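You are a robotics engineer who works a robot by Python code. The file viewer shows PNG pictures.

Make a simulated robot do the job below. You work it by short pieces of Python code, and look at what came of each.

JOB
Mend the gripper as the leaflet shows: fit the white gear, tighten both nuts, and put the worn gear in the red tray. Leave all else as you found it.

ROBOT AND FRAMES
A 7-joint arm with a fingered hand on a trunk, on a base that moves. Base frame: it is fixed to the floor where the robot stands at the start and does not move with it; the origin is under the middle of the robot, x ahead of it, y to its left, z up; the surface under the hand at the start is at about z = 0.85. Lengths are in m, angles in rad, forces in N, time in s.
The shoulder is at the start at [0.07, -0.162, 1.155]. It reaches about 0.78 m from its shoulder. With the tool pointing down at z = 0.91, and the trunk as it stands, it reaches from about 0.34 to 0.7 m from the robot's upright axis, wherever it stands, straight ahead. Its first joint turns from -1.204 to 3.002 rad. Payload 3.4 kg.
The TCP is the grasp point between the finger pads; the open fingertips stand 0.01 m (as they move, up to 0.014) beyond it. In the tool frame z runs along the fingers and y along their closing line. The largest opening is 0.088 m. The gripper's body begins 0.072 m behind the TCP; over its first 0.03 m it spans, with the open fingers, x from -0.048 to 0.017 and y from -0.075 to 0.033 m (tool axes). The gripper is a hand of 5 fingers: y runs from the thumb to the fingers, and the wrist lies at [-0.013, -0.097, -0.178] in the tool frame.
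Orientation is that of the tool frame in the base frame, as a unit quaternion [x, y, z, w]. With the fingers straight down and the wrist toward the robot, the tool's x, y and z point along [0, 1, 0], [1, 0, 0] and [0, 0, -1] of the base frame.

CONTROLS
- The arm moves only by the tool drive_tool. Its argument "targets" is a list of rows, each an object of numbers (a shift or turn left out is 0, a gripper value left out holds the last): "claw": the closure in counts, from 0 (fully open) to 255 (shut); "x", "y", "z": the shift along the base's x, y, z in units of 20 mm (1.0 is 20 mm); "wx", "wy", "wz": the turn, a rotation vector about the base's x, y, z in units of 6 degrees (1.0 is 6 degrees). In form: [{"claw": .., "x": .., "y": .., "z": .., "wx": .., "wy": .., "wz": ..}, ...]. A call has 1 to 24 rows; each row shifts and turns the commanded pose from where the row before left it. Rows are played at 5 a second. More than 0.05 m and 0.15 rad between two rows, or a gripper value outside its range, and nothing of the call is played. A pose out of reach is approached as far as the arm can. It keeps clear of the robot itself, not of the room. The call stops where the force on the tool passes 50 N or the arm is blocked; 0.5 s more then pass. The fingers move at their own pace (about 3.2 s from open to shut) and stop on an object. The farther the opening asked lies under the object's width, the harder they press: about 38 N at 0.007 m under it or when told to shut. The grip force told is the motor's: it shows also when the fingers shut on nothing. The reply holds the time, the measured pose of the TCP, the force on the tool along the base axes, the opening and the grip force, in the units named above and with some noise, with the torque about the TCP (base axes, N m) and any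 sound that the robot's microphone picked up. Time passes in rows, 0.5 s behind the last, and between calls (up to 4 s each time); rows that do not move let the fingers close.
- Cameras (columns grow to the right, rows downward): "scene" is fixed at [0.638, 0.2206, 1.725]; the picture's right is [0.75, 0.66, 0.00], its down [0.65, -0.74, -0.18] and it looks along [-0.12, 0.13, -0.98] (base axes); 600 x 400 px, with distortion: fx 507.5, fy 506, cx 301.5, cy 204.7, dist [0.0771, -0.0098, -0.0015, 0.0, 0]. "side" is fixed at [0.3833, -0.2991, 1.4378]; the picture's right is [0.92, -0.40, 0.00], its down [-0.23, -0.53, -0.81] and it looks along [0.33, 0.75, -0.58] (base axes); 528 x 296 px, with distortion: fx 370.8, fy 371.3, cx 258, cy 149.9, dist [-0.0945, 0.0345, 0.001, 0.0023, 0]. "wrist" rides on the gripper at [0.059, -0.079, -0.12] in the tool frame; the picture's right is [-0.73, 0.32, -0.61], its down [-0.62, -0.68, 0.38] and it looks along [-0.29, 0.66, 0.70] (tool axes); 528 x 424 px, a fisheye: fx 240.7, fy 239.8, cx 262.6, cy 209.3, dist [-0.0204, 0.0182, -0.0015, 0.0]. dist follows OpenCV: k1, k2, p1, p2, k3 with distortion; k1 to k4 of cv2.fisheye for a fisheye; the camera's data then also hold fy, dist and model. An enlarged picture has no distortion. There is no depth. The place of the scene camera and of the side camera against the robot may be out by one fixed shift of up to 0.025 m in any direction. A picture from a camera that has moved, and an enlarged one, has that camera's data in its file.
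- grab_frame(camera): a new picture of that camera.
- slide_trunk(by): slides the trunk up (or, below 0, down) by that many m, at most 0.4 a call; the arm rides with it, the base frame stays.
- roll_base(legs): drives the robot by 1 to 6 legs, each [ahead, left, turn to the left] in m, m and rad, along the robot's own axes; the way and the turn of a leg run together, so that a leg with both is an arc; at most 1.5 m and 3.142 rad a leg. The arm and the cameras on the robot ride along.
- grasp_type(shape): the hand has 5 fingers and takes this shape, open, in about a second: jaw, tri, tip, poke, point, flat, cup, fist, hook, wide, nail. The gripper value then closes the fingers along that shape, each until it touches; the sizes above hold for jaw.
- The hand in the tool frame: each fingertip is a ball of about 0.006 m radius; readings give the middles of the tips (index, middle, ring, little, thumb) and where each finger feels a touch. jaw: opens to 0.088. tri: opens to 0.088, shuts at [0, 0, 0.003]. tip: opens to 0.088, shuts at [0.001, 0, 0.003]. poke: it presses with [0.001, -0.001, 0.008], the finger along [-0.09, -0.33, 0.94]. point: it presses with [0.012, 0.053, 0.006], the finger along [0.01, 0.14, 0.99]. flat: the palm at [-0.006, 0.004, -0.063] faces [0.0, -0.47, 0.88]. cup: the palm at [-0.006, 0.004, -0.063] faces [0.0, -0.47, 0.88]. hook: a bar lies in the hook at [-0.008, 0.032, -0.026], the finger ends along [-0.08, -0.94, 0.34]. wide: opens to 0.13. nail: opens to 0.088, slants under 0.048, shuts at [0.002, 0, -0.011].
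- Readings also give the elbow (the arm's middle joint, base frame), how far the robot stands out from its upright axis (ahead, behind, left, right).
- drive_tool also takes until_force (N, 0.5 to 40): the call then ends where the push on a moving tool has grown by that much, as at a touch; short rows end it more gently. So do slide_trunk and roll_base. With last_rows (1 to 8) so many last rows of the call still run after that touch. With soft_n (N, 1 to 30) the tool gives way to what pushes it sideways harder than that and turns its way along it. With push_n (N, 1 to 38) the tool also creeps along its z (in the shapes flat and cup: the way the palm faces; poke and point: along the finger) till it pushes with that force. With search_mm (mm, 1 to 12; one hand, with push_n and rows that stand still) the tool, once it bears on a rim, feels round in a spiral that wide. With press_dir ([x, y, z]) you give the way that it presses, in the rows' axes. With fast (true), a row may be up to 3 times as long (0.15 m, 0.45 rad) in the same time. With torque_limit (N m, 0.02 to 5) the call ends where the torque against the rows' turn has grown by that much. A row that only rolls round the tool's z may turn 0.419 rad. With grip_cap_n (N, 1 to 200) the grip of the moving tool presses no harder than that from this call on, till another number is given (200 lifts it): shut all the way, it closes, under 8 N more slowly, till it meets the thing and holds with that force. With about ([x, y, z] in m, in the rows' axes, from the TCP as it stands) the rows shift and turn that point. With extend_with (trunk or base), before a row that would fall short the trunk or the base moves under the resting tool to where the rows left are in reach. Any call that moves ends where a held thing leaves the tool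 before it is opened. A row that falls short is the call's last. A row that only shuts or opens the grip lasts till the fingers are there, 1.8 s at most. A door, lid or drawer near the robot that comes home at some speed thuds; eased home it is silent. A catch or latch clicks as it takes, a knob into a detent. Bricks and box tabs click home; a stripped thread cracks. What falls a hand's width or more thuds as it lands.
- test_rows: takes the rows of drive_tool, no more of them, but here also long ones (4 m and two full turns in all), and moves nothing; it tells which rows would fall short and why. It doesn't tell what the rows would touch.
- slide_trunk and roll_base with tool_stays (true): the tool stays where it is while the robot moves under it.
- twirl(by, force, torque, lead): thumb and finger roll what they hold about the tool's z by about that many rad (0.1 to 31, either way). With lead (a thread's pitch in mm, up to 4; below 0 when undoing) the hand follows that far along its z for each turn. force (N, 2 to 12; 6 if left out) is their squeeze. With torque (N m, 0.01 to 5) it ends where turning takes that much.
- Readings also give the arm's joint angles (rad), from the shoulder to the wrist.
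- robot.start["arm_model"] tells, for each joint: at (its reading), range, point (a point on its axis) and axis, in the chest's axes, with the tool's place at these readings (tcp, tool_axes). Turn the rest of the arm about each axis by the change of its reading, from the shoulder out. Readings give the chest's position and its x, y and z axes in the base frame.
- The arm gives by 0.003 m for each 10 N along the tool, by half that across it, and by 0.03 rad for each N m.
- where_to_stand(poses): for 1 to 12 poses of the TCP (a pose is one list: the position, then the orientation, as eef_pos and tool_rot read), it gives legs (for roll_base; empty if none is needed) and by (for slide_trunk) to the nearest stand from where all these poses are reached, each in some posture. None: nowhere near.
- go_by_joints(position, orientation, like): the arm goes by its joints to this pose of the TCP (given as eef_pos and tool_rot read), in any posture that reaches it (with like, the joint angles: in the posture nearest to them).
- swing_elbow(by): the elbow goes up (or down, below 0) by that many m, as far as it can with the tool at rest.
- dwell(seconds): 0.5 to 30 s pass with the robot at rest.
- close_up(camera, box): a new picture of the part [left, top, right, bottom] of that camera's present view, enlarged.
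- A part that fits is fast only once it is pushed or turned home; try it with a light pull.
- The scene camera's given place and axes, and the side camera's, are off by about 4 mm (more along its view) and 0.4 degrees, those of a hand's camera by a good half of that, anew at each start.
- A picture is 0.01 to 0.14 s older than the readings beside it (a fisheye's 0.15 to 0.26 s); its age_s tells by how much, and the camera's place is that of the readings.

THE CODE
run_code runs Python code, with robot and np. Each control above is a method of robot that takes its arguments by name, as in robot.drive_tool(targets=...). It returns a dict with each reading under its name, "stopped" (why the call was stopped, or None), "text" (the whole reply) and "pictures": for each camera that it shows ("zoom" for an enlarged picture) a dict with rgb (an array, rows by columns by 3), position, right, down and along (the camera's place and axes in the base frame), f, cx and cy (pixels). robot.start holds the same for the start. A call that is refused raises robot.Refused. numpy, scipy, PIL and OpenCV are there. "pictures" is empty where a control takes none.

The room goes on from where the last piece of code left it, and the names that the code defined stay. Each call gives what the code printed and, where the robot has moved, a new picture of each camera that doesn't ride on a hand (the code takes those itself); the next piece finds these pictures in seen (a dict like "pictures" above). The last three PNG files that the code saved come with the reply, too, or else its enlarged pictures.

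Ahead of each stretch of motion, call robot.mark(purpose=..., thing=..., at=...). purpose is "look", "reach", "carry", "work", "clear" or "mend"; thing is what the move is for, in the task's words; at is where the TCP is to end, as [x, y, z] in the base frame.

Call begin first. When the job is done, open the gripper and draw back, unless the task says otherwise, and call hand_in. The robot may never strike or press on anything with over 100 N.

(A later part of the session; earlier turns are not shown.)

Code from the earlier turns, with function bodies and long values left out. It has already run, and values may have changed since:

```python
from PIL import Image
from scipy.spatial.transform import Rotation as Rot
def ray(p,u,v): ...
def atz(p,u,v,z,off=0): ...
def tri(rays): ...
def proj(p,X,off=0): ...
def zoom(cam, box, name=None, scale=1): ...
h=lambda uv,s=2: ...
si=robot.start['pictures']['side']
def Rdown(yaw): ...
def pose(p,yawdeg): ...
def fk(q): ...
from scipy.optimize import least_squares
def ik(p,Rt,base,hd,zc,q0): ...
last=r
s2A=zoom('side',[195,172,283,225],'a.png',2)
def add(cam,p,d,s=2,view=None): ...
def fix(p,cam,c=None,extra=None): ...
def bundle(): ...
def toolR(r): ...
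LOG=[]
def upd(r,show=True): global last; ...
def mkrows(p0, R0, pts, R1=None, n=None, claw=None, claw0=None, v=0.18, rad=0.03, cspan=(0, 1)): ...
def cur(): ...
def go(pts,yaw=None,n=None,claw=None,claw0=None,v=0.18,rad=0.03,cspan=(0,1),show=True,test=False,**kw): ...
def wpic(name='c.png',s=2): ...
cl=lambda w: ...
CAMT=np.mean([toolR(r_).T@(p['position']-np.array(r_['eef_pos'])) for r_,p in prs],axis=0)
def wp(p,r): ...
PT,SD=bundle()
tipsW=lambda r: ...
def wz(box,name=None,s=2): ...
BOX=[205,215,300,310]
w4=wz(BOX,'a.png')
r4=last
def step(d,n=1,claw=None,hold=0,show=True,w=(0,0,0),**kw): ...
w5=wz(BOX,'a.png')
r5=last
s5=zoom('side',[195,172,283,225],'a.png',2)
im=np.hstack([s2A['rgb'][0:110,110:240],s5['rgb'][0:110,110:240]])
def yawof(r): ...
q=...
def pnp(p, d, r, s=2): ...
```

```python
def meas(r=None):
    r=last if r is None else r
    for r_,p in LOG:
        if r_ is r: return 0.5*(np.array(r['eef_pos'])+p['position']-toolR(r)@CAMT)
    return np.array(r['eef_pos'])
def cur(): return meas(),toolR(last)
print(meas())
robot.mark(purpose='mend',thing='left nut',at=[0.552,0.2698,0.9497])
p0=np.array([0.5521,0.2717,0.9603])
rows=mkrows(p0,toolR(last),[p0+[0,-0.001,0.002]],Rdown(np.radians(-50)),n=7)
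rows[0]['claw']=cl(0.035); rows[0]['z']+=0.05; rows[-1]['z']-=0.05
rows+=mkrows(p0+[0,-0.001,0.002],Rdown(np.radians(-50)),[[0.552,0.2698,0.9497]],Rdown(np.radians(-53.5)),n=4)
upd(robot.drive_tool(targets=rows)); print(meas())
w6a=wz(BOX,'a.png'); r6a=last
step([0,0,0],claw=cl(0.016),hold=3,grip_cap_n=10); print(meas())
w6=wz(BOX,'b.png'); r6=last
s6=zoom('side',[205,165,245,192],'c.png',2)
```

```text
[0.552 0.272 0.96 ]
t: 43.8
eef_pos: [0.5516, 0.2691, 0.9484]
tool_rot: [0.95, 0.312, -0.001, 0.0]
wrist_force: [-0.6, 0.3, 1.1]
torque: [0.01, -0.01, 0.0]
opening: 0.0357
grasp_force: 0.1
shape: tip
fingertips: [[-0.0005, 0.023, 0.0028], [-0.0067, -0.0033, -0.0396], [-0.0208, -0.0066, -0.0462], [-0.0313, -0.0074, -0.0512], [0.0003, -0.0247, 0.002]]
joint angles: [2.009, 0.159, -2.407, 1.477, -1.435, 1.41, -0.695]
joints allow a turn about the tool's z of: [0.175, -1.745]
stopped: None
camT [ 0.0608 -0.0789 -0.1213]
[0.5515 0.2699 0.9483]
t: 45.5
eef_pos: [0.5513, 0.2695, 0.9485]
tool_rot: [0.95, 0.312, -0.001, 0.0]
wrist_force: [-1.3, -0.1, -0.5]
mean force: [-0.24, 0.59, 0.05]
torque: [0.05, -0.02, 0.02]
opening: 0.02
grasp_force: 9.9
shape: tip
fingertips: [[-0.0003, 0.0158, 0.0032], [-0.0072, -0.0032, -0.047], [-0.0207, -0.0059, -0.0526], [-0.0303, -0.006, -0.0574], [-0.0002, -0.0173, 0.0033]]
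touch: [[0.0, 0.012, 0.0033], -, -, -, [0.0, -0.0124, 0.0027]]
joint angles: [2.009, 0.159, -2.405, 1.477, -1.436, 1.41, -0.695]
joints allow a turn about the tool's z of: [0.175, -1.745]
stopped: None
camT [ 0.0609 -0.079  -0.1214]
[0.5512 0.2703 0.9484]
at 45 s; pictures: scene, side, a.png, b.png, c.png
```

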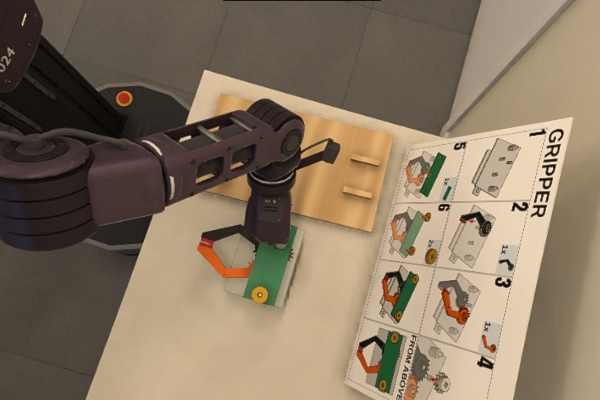

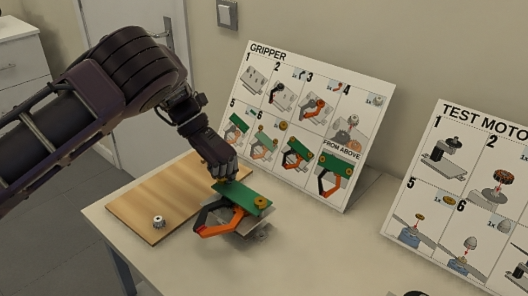

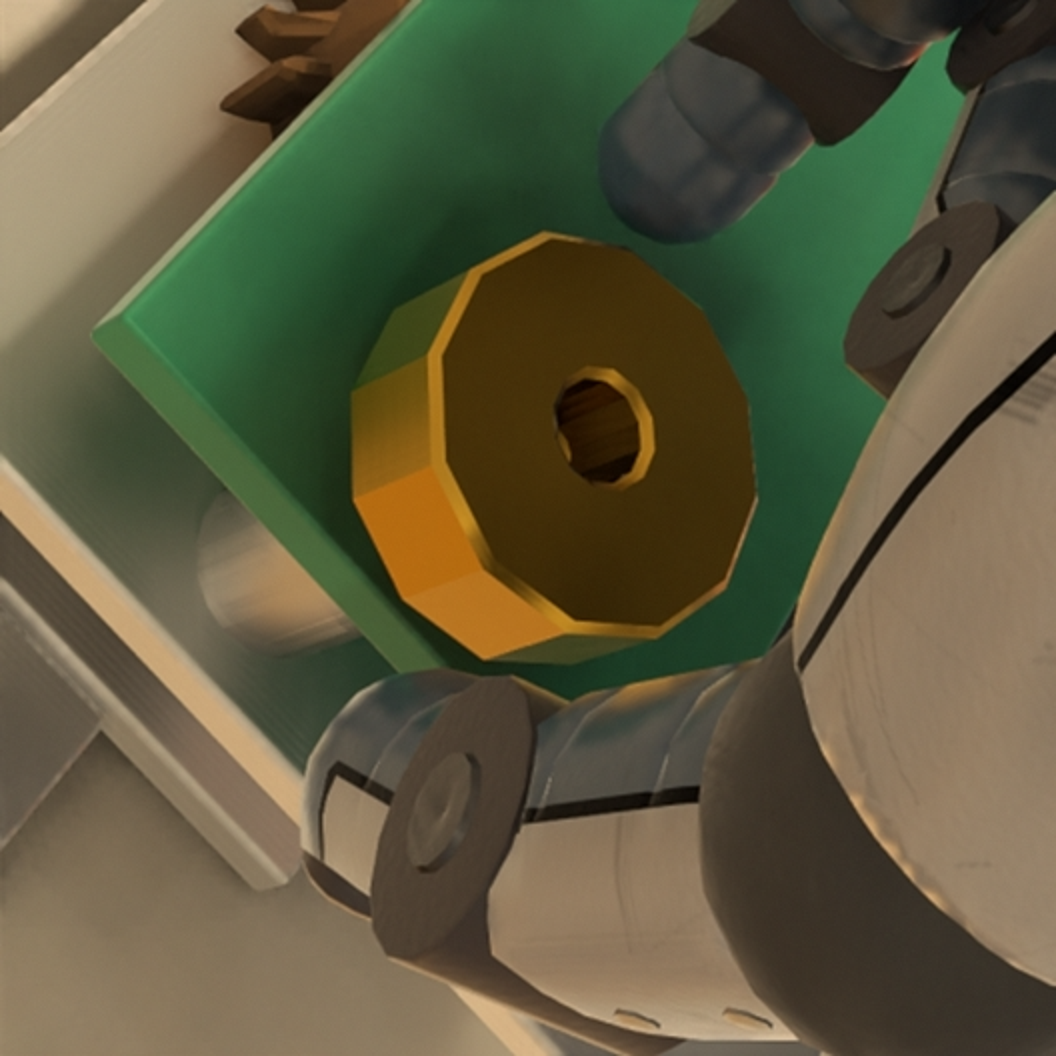

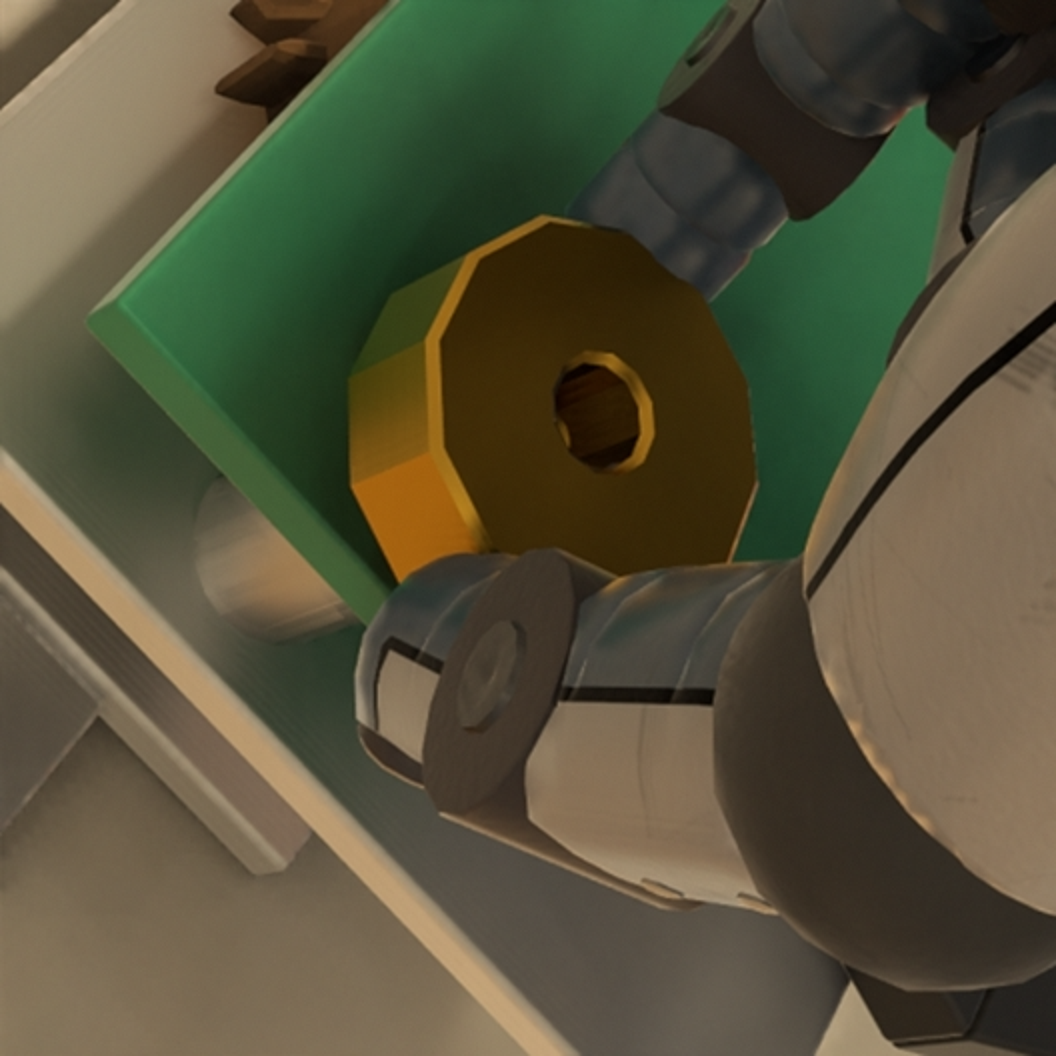

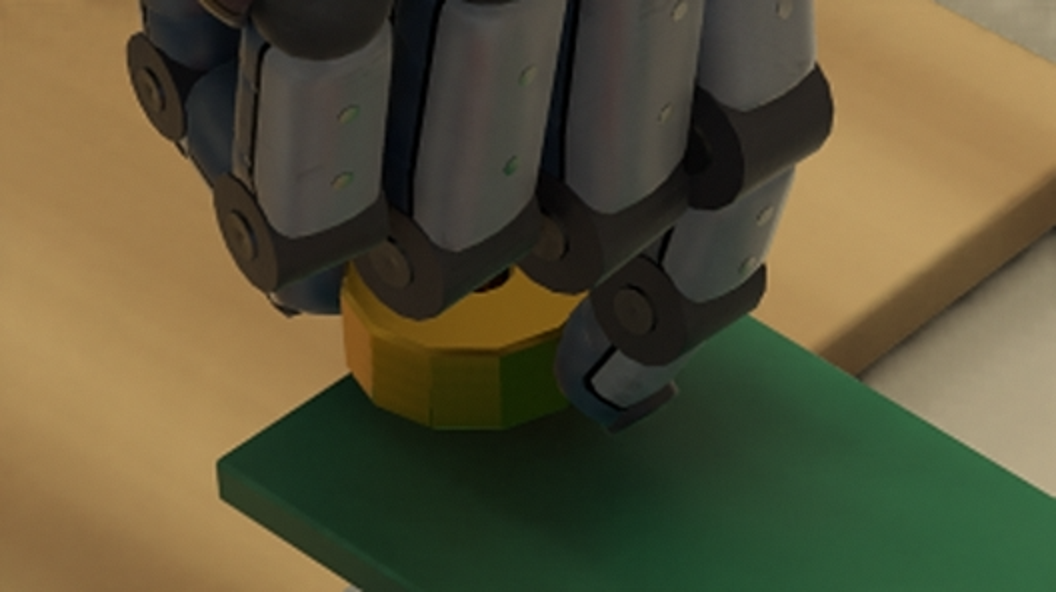

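```python
robot.mark(purpose='work',thing='left nut',at=[0.5515,0.270,0.951])
def turnrows(deg,dz=0,n=None,dxy=(0,0)):
    n=n or int(max(2,np.ceil(abs(deg)/11.5)))
    t=np.linspace(0,1,n+1); s=np.diff(3*t**2-2*t**3)*.6+.4/n
    return [dict(wz=float(deg*k/6),z=float(dz*k/.02),x=float(dxy[0]*k/.02),y=float(dxy[1]*k/.02)) for k in s]
def brief(tag=''):
    r=last
    print(tag,'t',r['t'],meas(),'yaw %.1f'%yawof(r),'F',r.get('mean force',r['wrist_force']),'T',r['torque'],'op',r['opening'],r['grasp_force'],[t for t in r.get('touch',[]) if t not in (None,'-')] if isinstance(r.get('touch',[]),list) else r.get('touch'),r['stopped'],{k:v for k,v in r.items() if 'sound' in k or 'hear' in k})
def run(rows,tag='',**kw):
    upd(robot.drive_tool(targets=rows,**kw),False); brief(tag); return last
run(turnrows(90,0.00025,n=13)+[dict(x=0.)]*2,torque_limit=0.4)
print(last['text'])
w7=wz(BOX,'a.png'); r7=last
```

```text
t 48.6 [0.5521 0.2696 0.9487] yaw 36.4 F [0.15, 0.73, 0.26] T [0.0, -0.02, -0.03] op 0.02 10.0 [[0.0006, 0.0134, 0.0037], [-0.0004, -0.012, 0.0022]] None {}
t: 48.6
eef_pos: [0.5517, 0.2694, 0.9489]
tool_rot: [0.451, 0.893, 0.0, 0.0]
wrist_force: [0.8, -0.1, 0.4]
mean force: [0.15, 0.73, 0.26]
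torque: [0.0, -0.02, -0.03]
opening: 0.02
grasp_force: 10.0
shape: tip
fingertips: [[-0.0003, 0.0158, 0.0032], [-0.0071, -0.0014, -0.049], [-0.021, -0.0043, -0.0557], [-0.0306, -0.0034, -0.0582], [0.0, -0.0157, 0.0025]]
touch: [[0.0006, 0.0134, 0.0037], -, -, -, [-0.0004, -0.012, 0.0022]]
joint angles: [1.927, 0.723, -2.161, 1.871, -2.053, 0.798, -1.969]
elbow: [0.4174, -0.0337, 1.2279]
joints allow a turn about the tool's z of: [1.745, -0.349]
trunk travel left (down, up): [-0.641, 0.299]
robot x, y, heading: [-0.0009, 0.1692, 0.395]
stands out: [0.586, 0.261, 0.261, 0.424]
chest position: [0.0026, 0.1689, 1.1552]
chest axes: [[0.922, 0.3873, -0.001], [-0.3873, 0.922, 0.0015], [0.0015, -0.001, 1.0]]
at 49 s; pictures: scene, side, a.png
```

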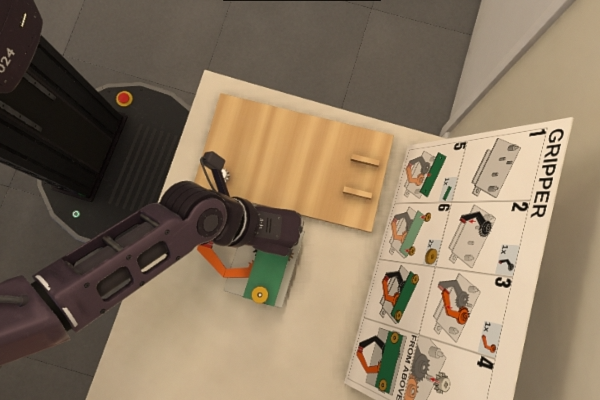

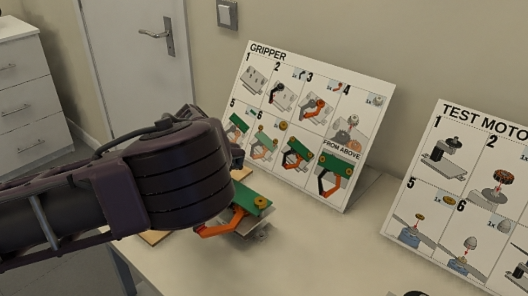

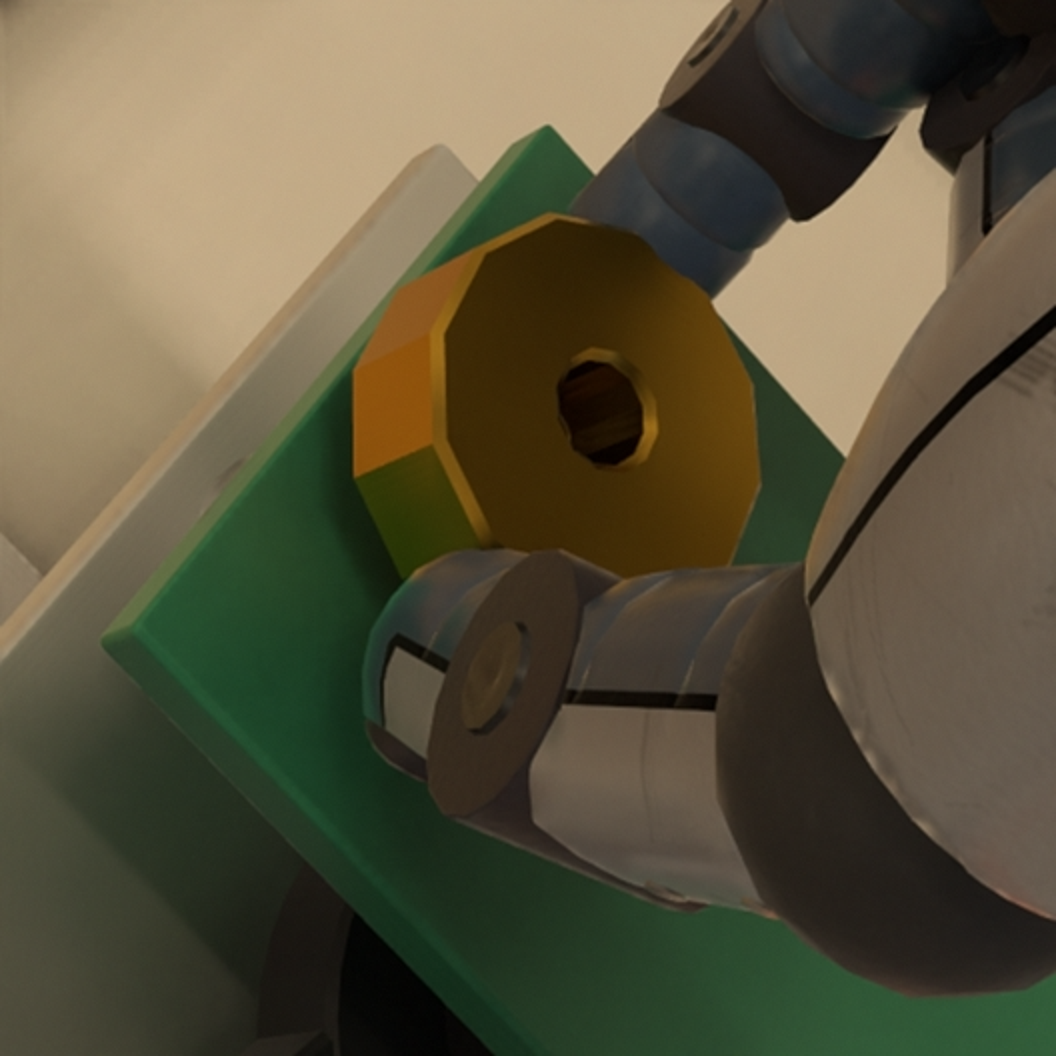

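```python
OPEN=cl(0.034); SHUT=cl(0.016)
def regrip(deg,dz=0,dxy=(0,0)):
    rows=[dict(claw=OPEN)]+turnrows(deg,dz,n=11,dxy=dxy)
    run(rows,'  back')
def stroke(deg,dz,n=12,**kw):
    return run([dict(claw=SHUT)]+turnrows(deg,dz,n=n)+[dict(x=0.)]*2,'turn',**kw)
SL=[];WL=[]
for i in range(4):
    regrip(-90,-0.001 if i else 0)
    SL.append(zoom('side',[205,165,245,192]))
    stroke(90,0.00125)
    WL.append(wz(BOX))
    if last['stopped'] or last['mean force'][2]>-0.7: break
Image.fromarray(np.hstack([p['rgb'][110:250,150:330] for p in [s6]+SL])).resize((180*(len(SL)+1)*2,280),Image.BICUBIC).save('a.png')
Image.fromarray(np.hstack([p['rgb'][50:380,130:420] for p in [w7]+WL])).save('b.png')
```

```text
back t 52.1 [0.5513 0.2702 0.9482] yaw -53.6 F [0.2, 0.3, -1.0] T [0.01, 0.02, -0.03] op 0.0338 0.0 [] None {}
turn t 56.0 [0.5534 0.268  0.9495] yaw 36.4 F [0.05, 1.25, -1.48] T [-0.03, 0.03, -0.04] op 0.0203 10.0 [[0.0003, 0.0119, 0.0028], [-0.0001, -0.0135, 0.0018]] None {}
  back t 59.4 [0.5527 0.2712 0.9487] yaw -53.4 F [0.7, -0.1, -0.3] T [0.02, 0.03, 0.0] op 0.0337 0.1 [] None {}
turn t 63.2 [0.5529 0.2692 0.9495] yaw 36.5 F [0.02, 1.14, -1.5] T [0.01, -0.03, -0.02] op 0.0212 10.1 [[0.001, 0.0121, 0.0028], [0.0003, -0.0125, 0.002]] None {}
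  back t 66.6 [0.5519 0.2713 0.949 ] yaw -53.6 F [0.1, 1.0, 0.2] T [0.02, -0.03, 0.03] op 0.0341 0.0 [] None {}
turn t 70.4 [0.5526 0.2703 0.9489] yaw 36.5 F [1.1, 2.28, -0.08] T [0.01, 0.02, -0.03] op 0.0201 9.7 [[0.0009, 0.0117, 0.0038], [-0.0001, -0.013, 0.0018]] None {}
at 70 s; pictures: scene, side, a.png, b.png
```

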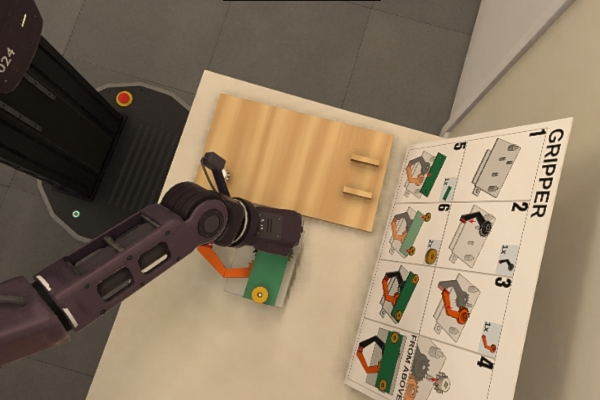

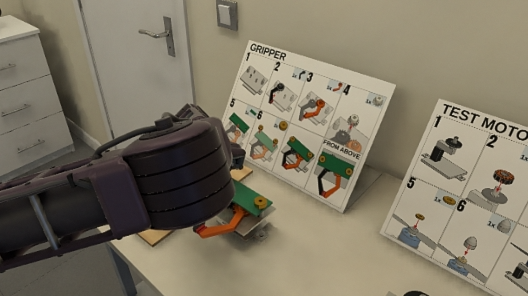

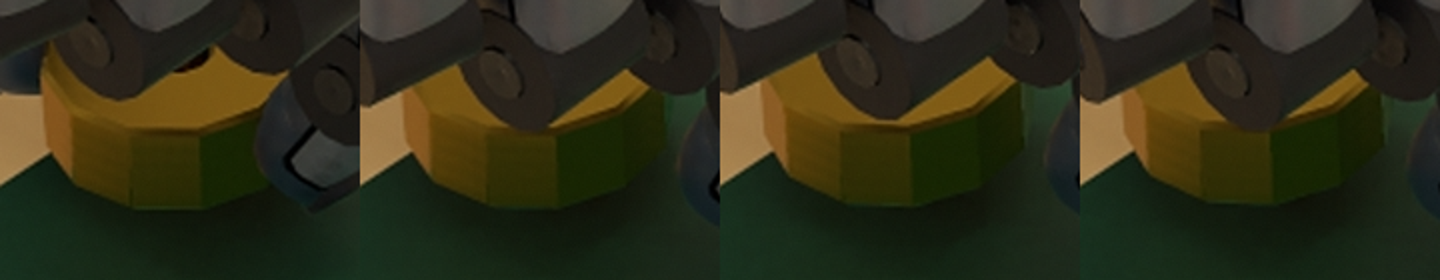

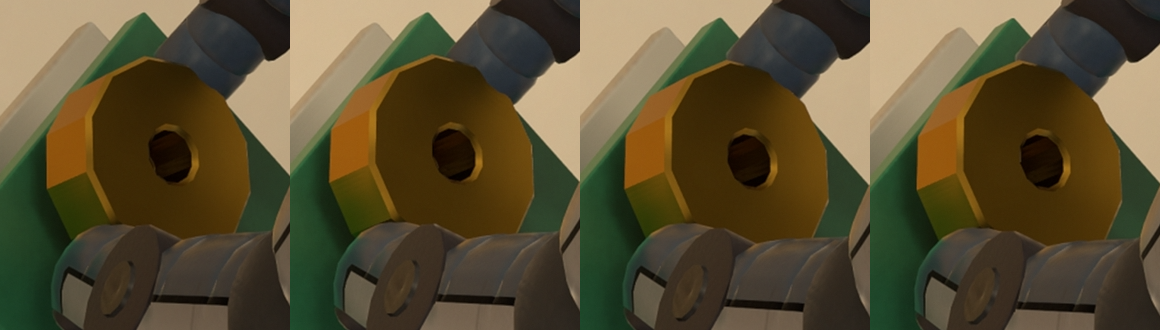

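```python
run([dict(x=0.0002/.02,y=0.0004/.02,z=0.0015/.02)]+[dict(x=0.)]*3)
WL.append(wz(BOX))
Image.fromarray(np.hstack([p['rgb'] for p in WL[-2:]])).save('b.png')
```

```text
t 71.3 [0.5532 0.2709 0.9495] yaw 36.5 F [-0.28, 1.72, -2.38] T [0.06, -0.01, 0.02] op 0.0201 10.2 [[0.0007, 0.0123, 0.003], [-0.0003, -0.0126, 0.0019]] None {}
at 71 s; pictures: scene, side, b.png
```

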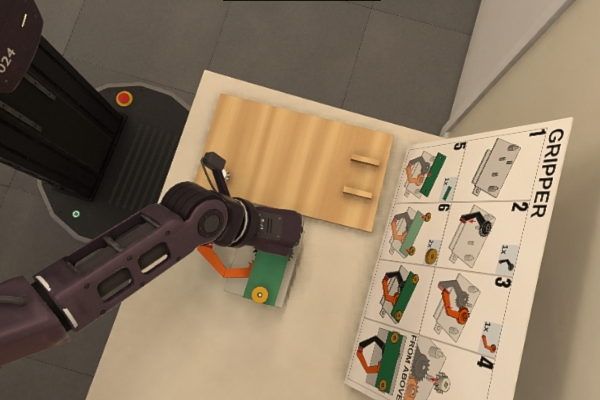

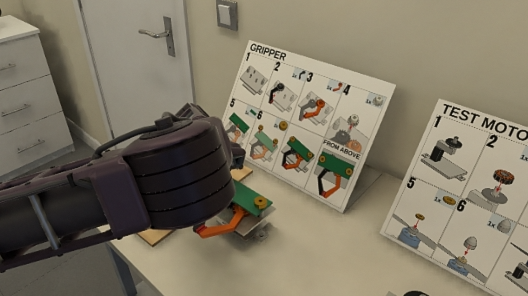

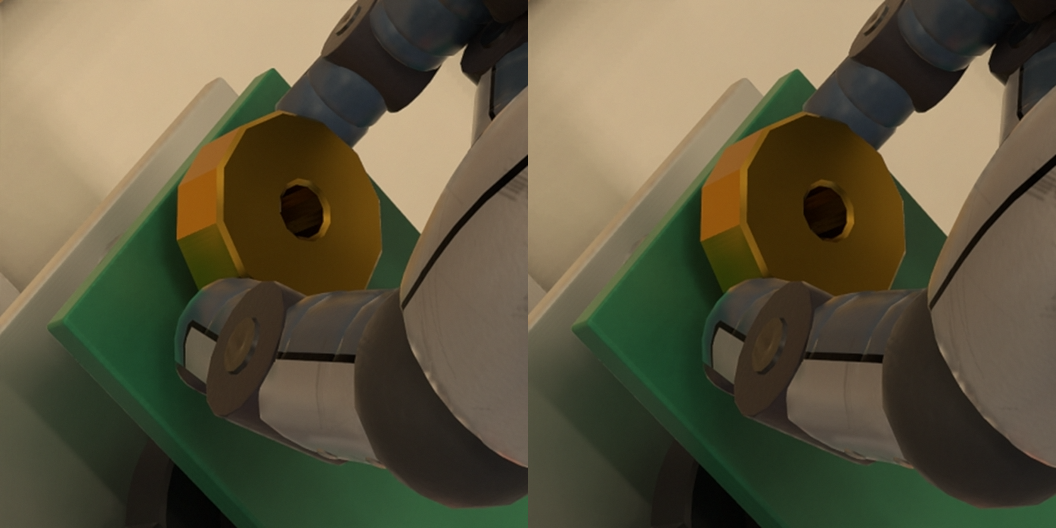

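```python
nq=4
def undo(N,c,z0,first_dz=None):
    global nq
    for i in range(N):
        Fm=np.array(last.get('mean force',[0,0,0]))
        regrip(-90,first_dz if (i==0 and first_dz is not None) else -0.002+zerr*.5 if i else -0.002,dxy=np.clip(Fm[:2]*0.00015,-.0004,.0004))
        zerr=float(np.clip(z0+0.00025*nq-meas()[2],-.001,.001))
        if last['stopped'] or np.linalg.norm(meas()[:2]-c)>0.004: print('off'); break
        SL.append(zoom('side',SBOX))
        stroke(90,0.00225); nq+=1
        WL.append(wz(BOX))
        if last['stopped'] or last['mean force'][2]>-0.9 or last['opening']<0.018: break
    print('quarters',nq)
    Image.fromarray(np.hstack([p['rgb'][70:250,130:350] for p in SL[-6:]])).save('a.png')
    Image.fromarray(np.hstack([p['rgb'][50:380,130:420] for p in WL[-4:]])).save('b.png')
SBOX=[205,165,245,192]
undo(8,np.array([0.552,0.2702]),0.9484,-0.0022)
```

```text
back t 74.7 [0.5523 0.2699 0.9497] yaw -53.6 F [-0.9, 0.1, 0.7] T [0.01, 0.0, 0.0] op 0.0339 0.0 [] None {}
turn t 78.5 [0.5534 0.2692 0.9504] yaw 36.6 F [0.2, 0.9, -2.01] T [0.01, -0.04, -0.04] op 0.022 10.2 [[0.0009, 0.011, 0.0033], [-0.0012, -0.0129, 0.0012]] None {}
  back t 82.0 [0.5518 0.2713 0.9488] yaw -53.5 F [-0.4, 0.4, -0.1] T [0.01, -0.02, 0.02] op 0.0342 0.1 [] None {}
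turn t 85.8 [0.5528 0.2703 0.9493] yaw 36.5 F [-1.6, 0.53, -3.41] T [-0.01, -0.02, -0.07] op 0.0204 10.3 [[0.0005, 0.0117, 0.0034], [0.001, -0.013, 0.002]] None {}
  back t 89.3 [0.5518 0.2719 0.95  ] yaw -53.6 F [-0.3, -1.0, 0.7] T [-0.03, 0.02, 0.0] op 0.0337 0.0 [] None {}
turn t 93.1 [0.5518 0.2697 0.9506] yaw 36.4 F [-0.06, 2.02, -1.19] T [0.0, -0.05, 0.0] op 0.0199 9.8 [[0.0007, 0.0133, 0.0028], [-0.0003, -0.013, 0.0016]] None {}
  back t 96.5 [0.5529 0.272  0.9495] yaw -53.6 F [0.0, 0.2, -0.3] T [0.01, -0.03, -0.01] op 0.0331 0.0 [] None {}
turn t 100.3 [0.5525 0.2695 0.9499] yaw 36.4 F [-0.02, 0.98, -1.79] T [-0.02, 0.0, -0.03] op 0.0206 10.4 [[0.0008, 0.012, 0.0028], [-0.0004, -0.0135, 0.002]] None {}
  back t 103.8 [0.5518 0.2706 0.9499] yaw -53.4 F [0.2, 0.0, -0.2] T [0.0, -0.02, 0.0] op 0.0329 0.0 [] None {}
turn t 107.8 [0.5534 0.2689 0.9499] yaw 36.6 F [0.07, 1.03, -1.38] T [0.0, -0.08, -0.01] op 0.0205 10.1 [[0.0007, 0.0123, 0.0028], [0.0, -0.0129, 0.0023]] None {}
  back t 111.3 [0.5515 0.2705 0.9501] yaw -53.4 F [0.2, 0.4, 0.2] T [-0.02, -0.01, 0.02] op 0.0339 0.1 [] None {}
turn t 115.1 [0.5533 0.2695 0.9502] yaw 36.6 F [-0.75, 0.87, -2.85] T [0.01, -0.03, -0.03] op 0.0212 10.3 [[0.0, 0.0106, 0.0029], [0.0, -0.0128, 0.0022]] None {}
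  back t 118.5 [0.5522 0.2709 0.9493] yaw -53.6 F [0.6, -0.7, -0.6] T [-0.02, 0.01, -0.01] op 0.0339 0.1 [] None {}
turn t 122.3 [0.5531 0.27   0.951 ] yaw 36.5 F [-0.27, 1.29, -1.36] T [0.03, -0.01, -0.04] op 0.0202 10.1 [[0.0, 0.0129, 0.0028], [0.0002, -0.0128, 0.002]] None {}
  back t 125.8 [0.5527 0.271  0.9513] yaw -53.5 F [0.4, 0.1, 0.0] T [0.01, 0.03, -0.04] op 0.0337 0.1 [] None {}
turn t 129.6 [0.5522 0.27   0.9521] yaw 36.8 F [0.75, 1.16, -2.89] T [0.03, -0.05, -0.04] op 0.0198 10.0 [[0.0015, 0.0119, 0.0035], [0.0002, -0.0137, 0.0015]] None {}
quarters 12
at 130 s; pictures: scene, side, a.png, b.png
```

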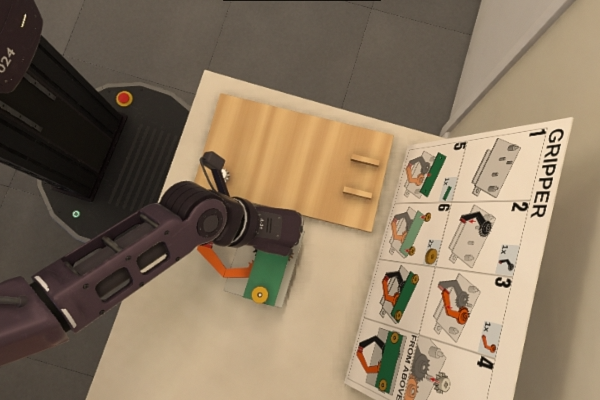

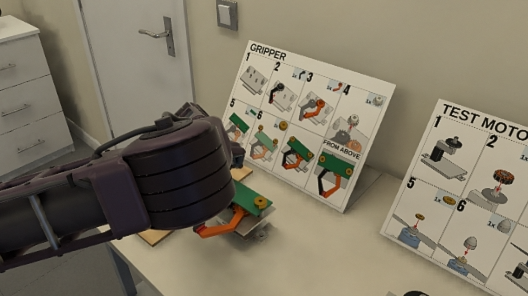

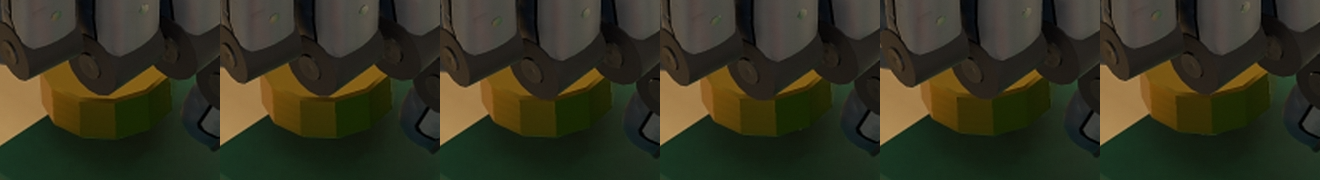

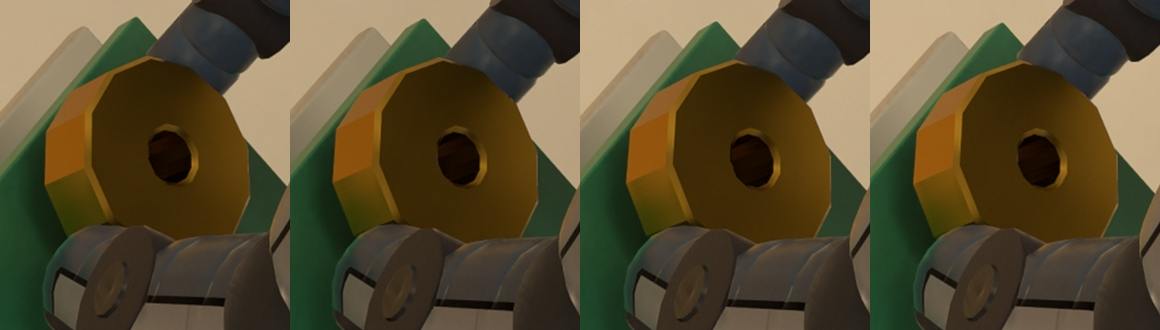

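```python
def bottom(p,x0=222,x1=240,y0=170,y1=240):
    a=p['rgb'][y0:y1,x0:x1].astype(float).mean(1); g=a[:,0]
    k=np.argmin(np.diff(g)[15:])+15; d=-np.diff(g)[k-2:k+3].clip(max=0)
    return y0+k+.5+(d@np.arange(-2,3))/d.sum()
q=fix(s6,'side'); pm=(proj(q,PT['nutL'])-proj(q,PT['nutL']+[0,0,.001]))[1]; print(pm)
print([round((bottom(s6)-bottom(p))/pm,2) for p in SL])
Image.fromarray(np.hstack([p['rgb'][110:250,150:330] for p in [s6,SL[-1]]])).resize((180*2*4,140*4),Image.BICUBIC).save('a.png')
```

```text
4.050291809874977
[np.float64(0.28), np.float64(0.43), np.float64(0.75), np.float64(1.0), np.float64(1.18), np.float64(1.51), np.float64(1.73), np.float64(1.96), np.float64(2.25), np.float64(2.44), np.float64(2.64)]
at 130 s; pictures: a.png
```

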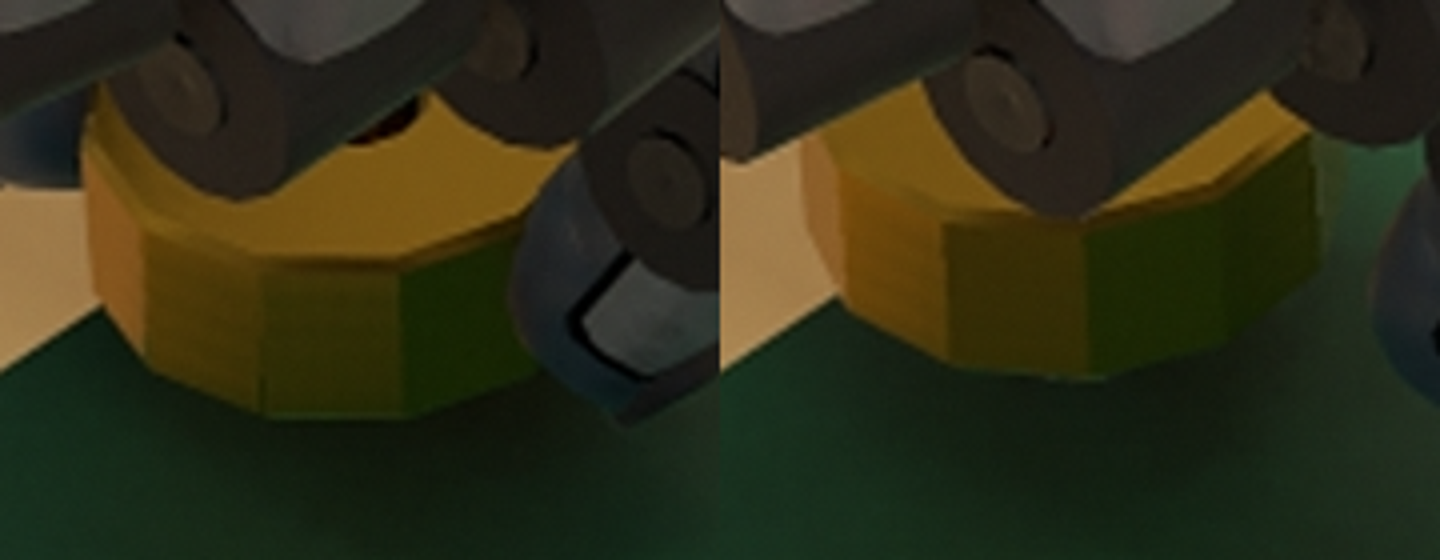

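```python
undo(8,np.array([0.552,0.2702]),0.9484)
print([round(float((bottom(s6)-bottom(p))/pm),2) for p in SL])
```

```text
back t 133.1 [0.5528 0.2702 0.9506] yaw -53.5 F [0.5, 0.0, 0.6] T [0.0, 0.01, 0.01] op 0.0333 0.1 [] None {}
turn t 136.9 [0.5525 0.2697 0.9523] yaw 36.3 F [-0.17, 1.57, -3.15] T [0.02, -0.02, -0.07] op 0.0225 10.0 [[0.0013, 0.0117, 0.0036], [0.001, -0.0127, 0.0016]] None {}
  back t 140.9 [0.5516 0.2729 0.9508] yaw -53.3 F [0.2, -0.8, -0.2] T [-0.01, 0.05, 0.04] op 0.0343 0.1 [] None {}
turn t 144.6 [0.5516 0.2699 0.9522] yaw 36.3 F [-2.03, -0.24, -2.47] T [-0.02, 0.03, -0.03] op 0.0224 9.8 [[0.0002, 0.0118, 0.0029], [0.0002, -0.0135, 0.0025]] None {}
  back t 148.5 [0.5524 0.2702 0.9523] yaw -53.4 F [0.5, -0.4, -0.3] T [-0.01, -0.03, 0.0] op 0.034 0.1 [] None {}
turn t 152.4 [0.5529 0.2694 0.9541] yaw 36.5 F [-0.53, 0.66, -0.21] T [0.02, 0.02, -0.01] op 0.0204 10.3 [[0.0001, 0.0135, 0.0037], [-0.001, -0.0129, 0.0024]] None {}
quarters 15
[0.28, 0.43, 0.75, 1.0, 1.18, 1.51, 1.73, 1.96, 2.25, 2.44, 2.64, 3.06, 3.12, 2.54]
at 152 s; pictures: scene, side, a.png, b.png
```

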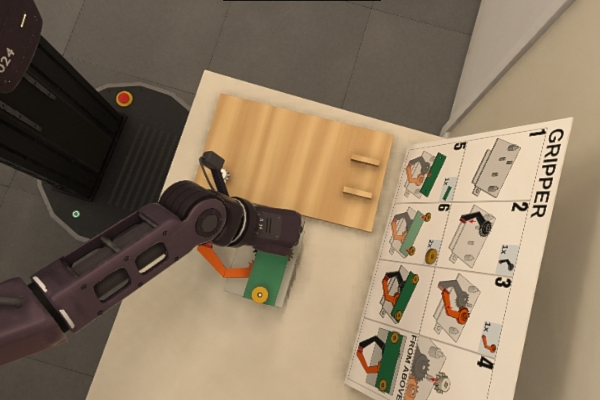

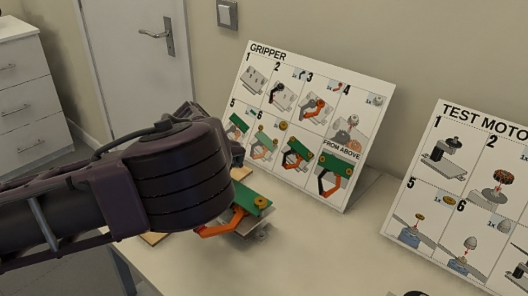

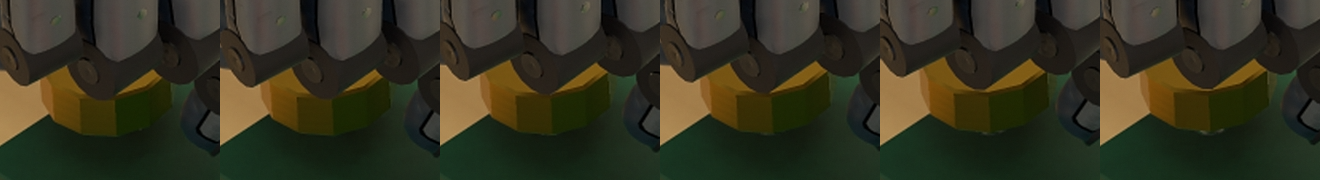

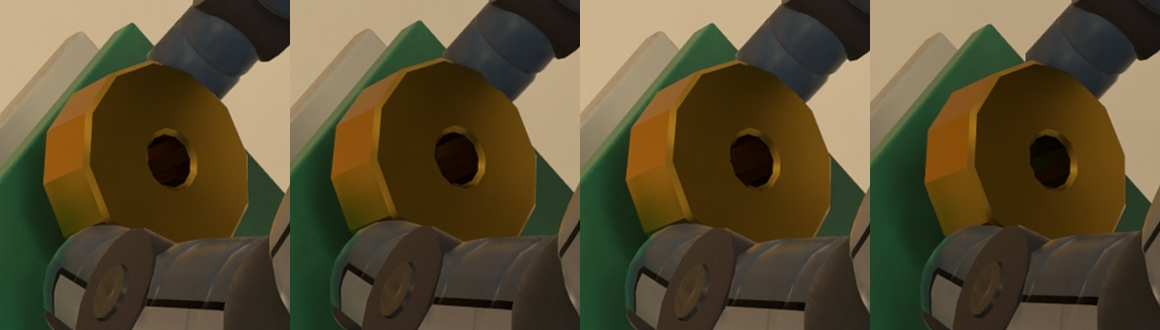

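```python
w8=wz(BOX,'a.png'); r8=last
Image.fromarray(WL[-2]['rgb']).resize((1056,1056),Image.BICUBIC).save('b.png')
Image.fromarray((np.hstack([p['rgb'][110:250,150:330] for p in SL[-2:]]).astype(float)*1.8).clip(0,255).astype(np.uint8)).resize((180*2*4,140*4),Image.BICUBIC).save('c.png')
print(last['text'])
```

```text
t: 152.4
eef_pos: [0.5532, 0.2708, 0.9539]
tool_rot: [0.45, 0.893, 0.0, 0.001]
wrist_force: [-0.5, 0.7, 0.3]
mean force: [-0.53, 0.66, -0.21]
torque: [0.02, 0.02, -0.01]
opening: 0.0204
grasp_force: 10.3
shape: tip
fingertips: [[-0.0003, 0.0156, 0.0025], [-0.0071, -0.0018, -0.0484], [-0.0208, -0.0042, -0.0553], [-0.0307, -0.0041, -0.0585], [-0.0002, -0.017, 0.0034]]
touch: [[0.0001, 0.0135, 0.0037], -, -, -, [-0.001, -0.0129, 0.0024]]
joint angles: [1.929, 0.73, -2.145, 1.871, -2.04, 0.808, -1.988]
elbow: [0.4185, -0.0348, 1.2264]
joints allow a turn about the tool's z of: [1.745, -0.349]
trunk travel left (down, up): [-0.641, 0.299]
robot x, y, heading: [-0.0009, 0.1692, 0.395]
stands out: [0.586, 0.261, 0.261, 0.426]
chest position: [0.0015, 0.1693, 1.1547]
chest axes: [[0.9219, 0.3873, -0.0009], [-0.3873, 0.9219, 0.0016], [0.0014, -0.0012, 1.0]]
at 152 s; pictures: a.png, b.png, c.png
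```

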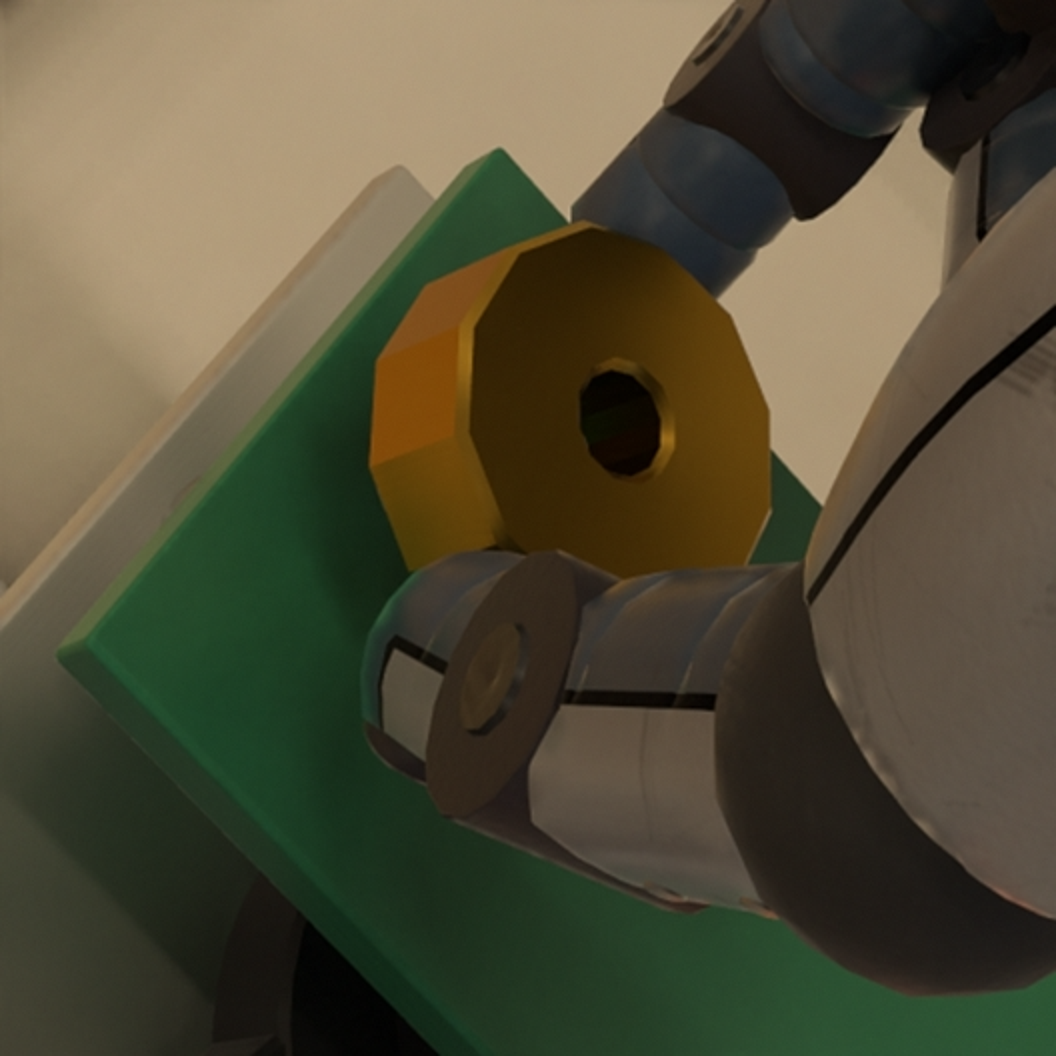

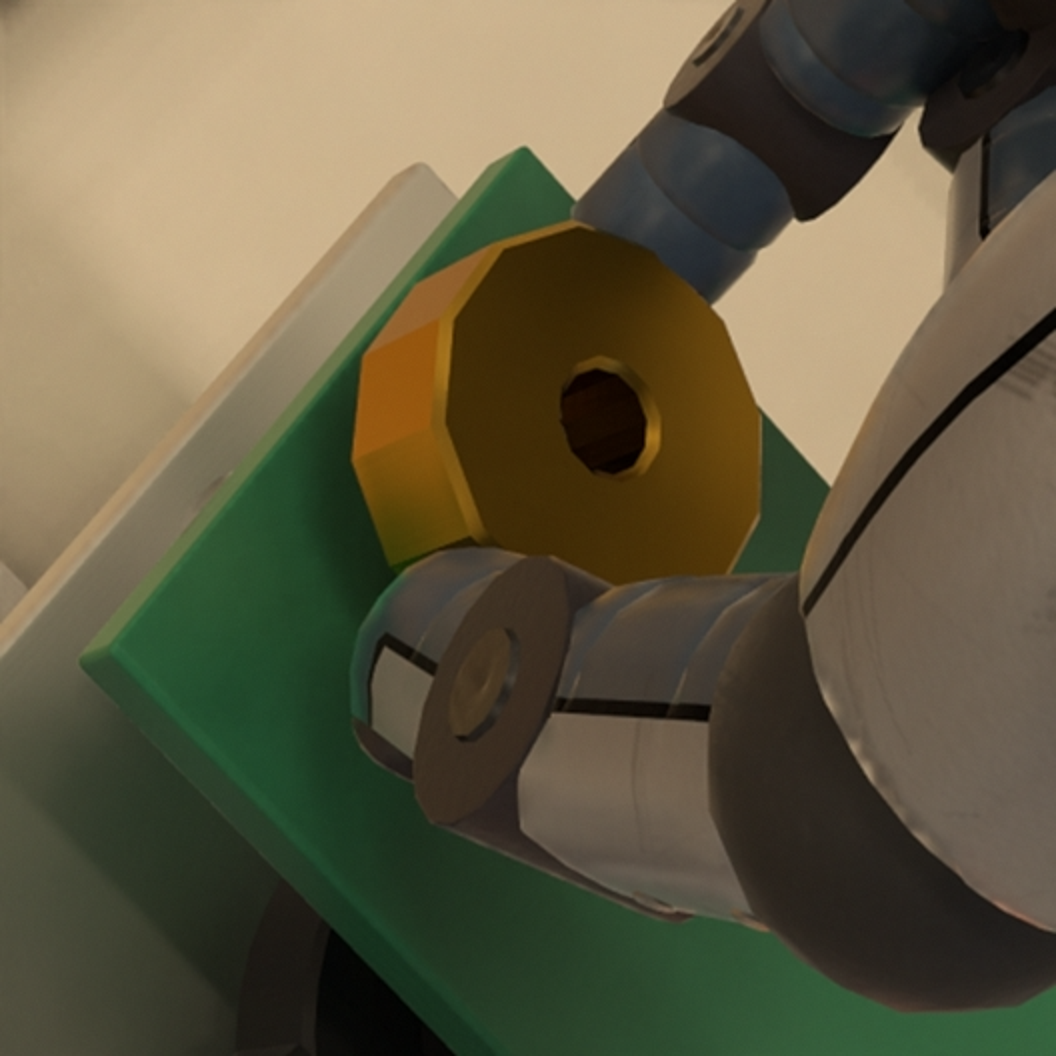

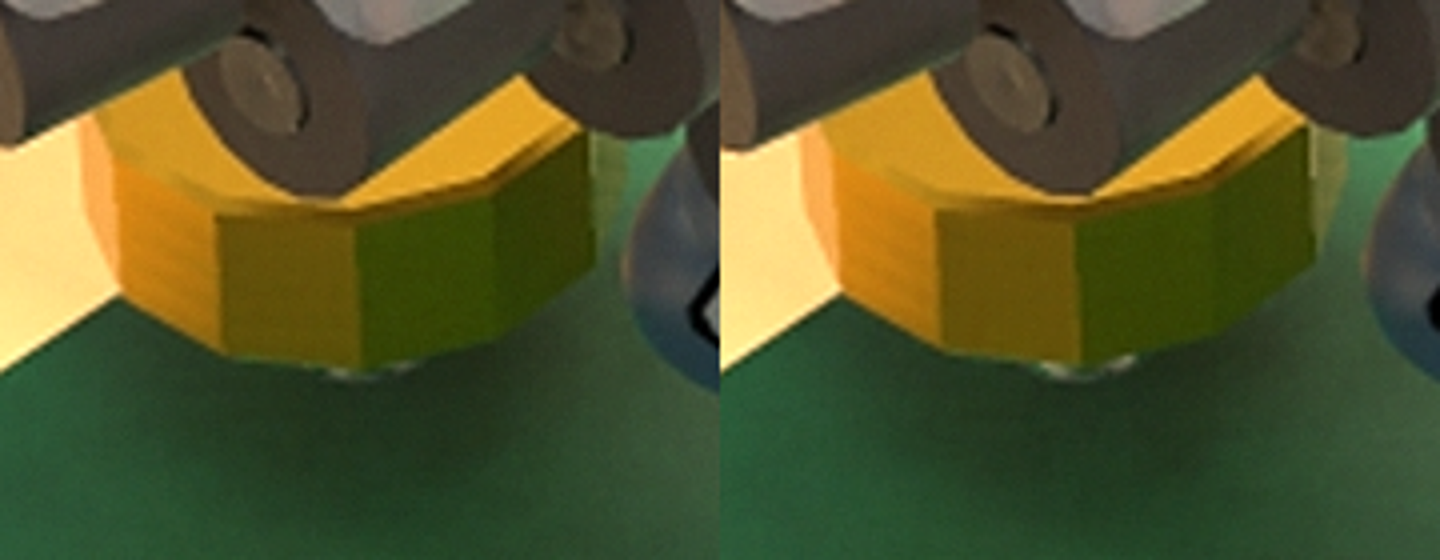

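```python
robot.mark(purpose='carry',thing='left nut',at=[0.48,0.37,0.869])
p0=meas()
go([p0+[0,0,0.035],[0.48,0.37,0.975],[0.48,0.37,0.885]],20,v=0.13,rad=0.04)
w9=wz(BOX,'a.png'); r9=last
u=proj(fix(si,'side'),meas()); s9=zoom('side',[u[0]-30,u[1]-15,u[0]+30,u[1]+19],'b.png',2)
s9b=zoom('side',[205,165,245,192],'c.png',2)
```

```text
t: 155.5
eef_pos: [0.4813, 0.3703, 0.8861]
tool_rot: [0.572, 0.82, -0.001, -0.001]
wrist_force: [-0.8, -0.4, -0.5]
torque: [-0.03, -0.01, 0.04]
opening: 0.0204
grasp_force: 10.4
shape: tip
fingertips: [[-0.0003, 0.0156, 0.0025], [-0.0071, -0.0018, -0.0484], [-0.0208, -0.0042, -0.0553], [-0.0307, -0.0041, -0.0585], [0.0002, -0.0172, 0.0021]]
touch: [[0.0002, 0.0124, 0.0034], -, -, -, [0.0003, -0.0117, 0.0036]]
joint angles: [1.733, 0.311, -2.105, 1.831, -2.257, 1.14, -1.292]
joints allow a turn about the tool's z of: [1.396, -0.873]
stopped: None
camT [ 0.0607 -0.0777 -0.1203]
at 156 s; pictures: scene, side, a.png, b.png, c.png
```

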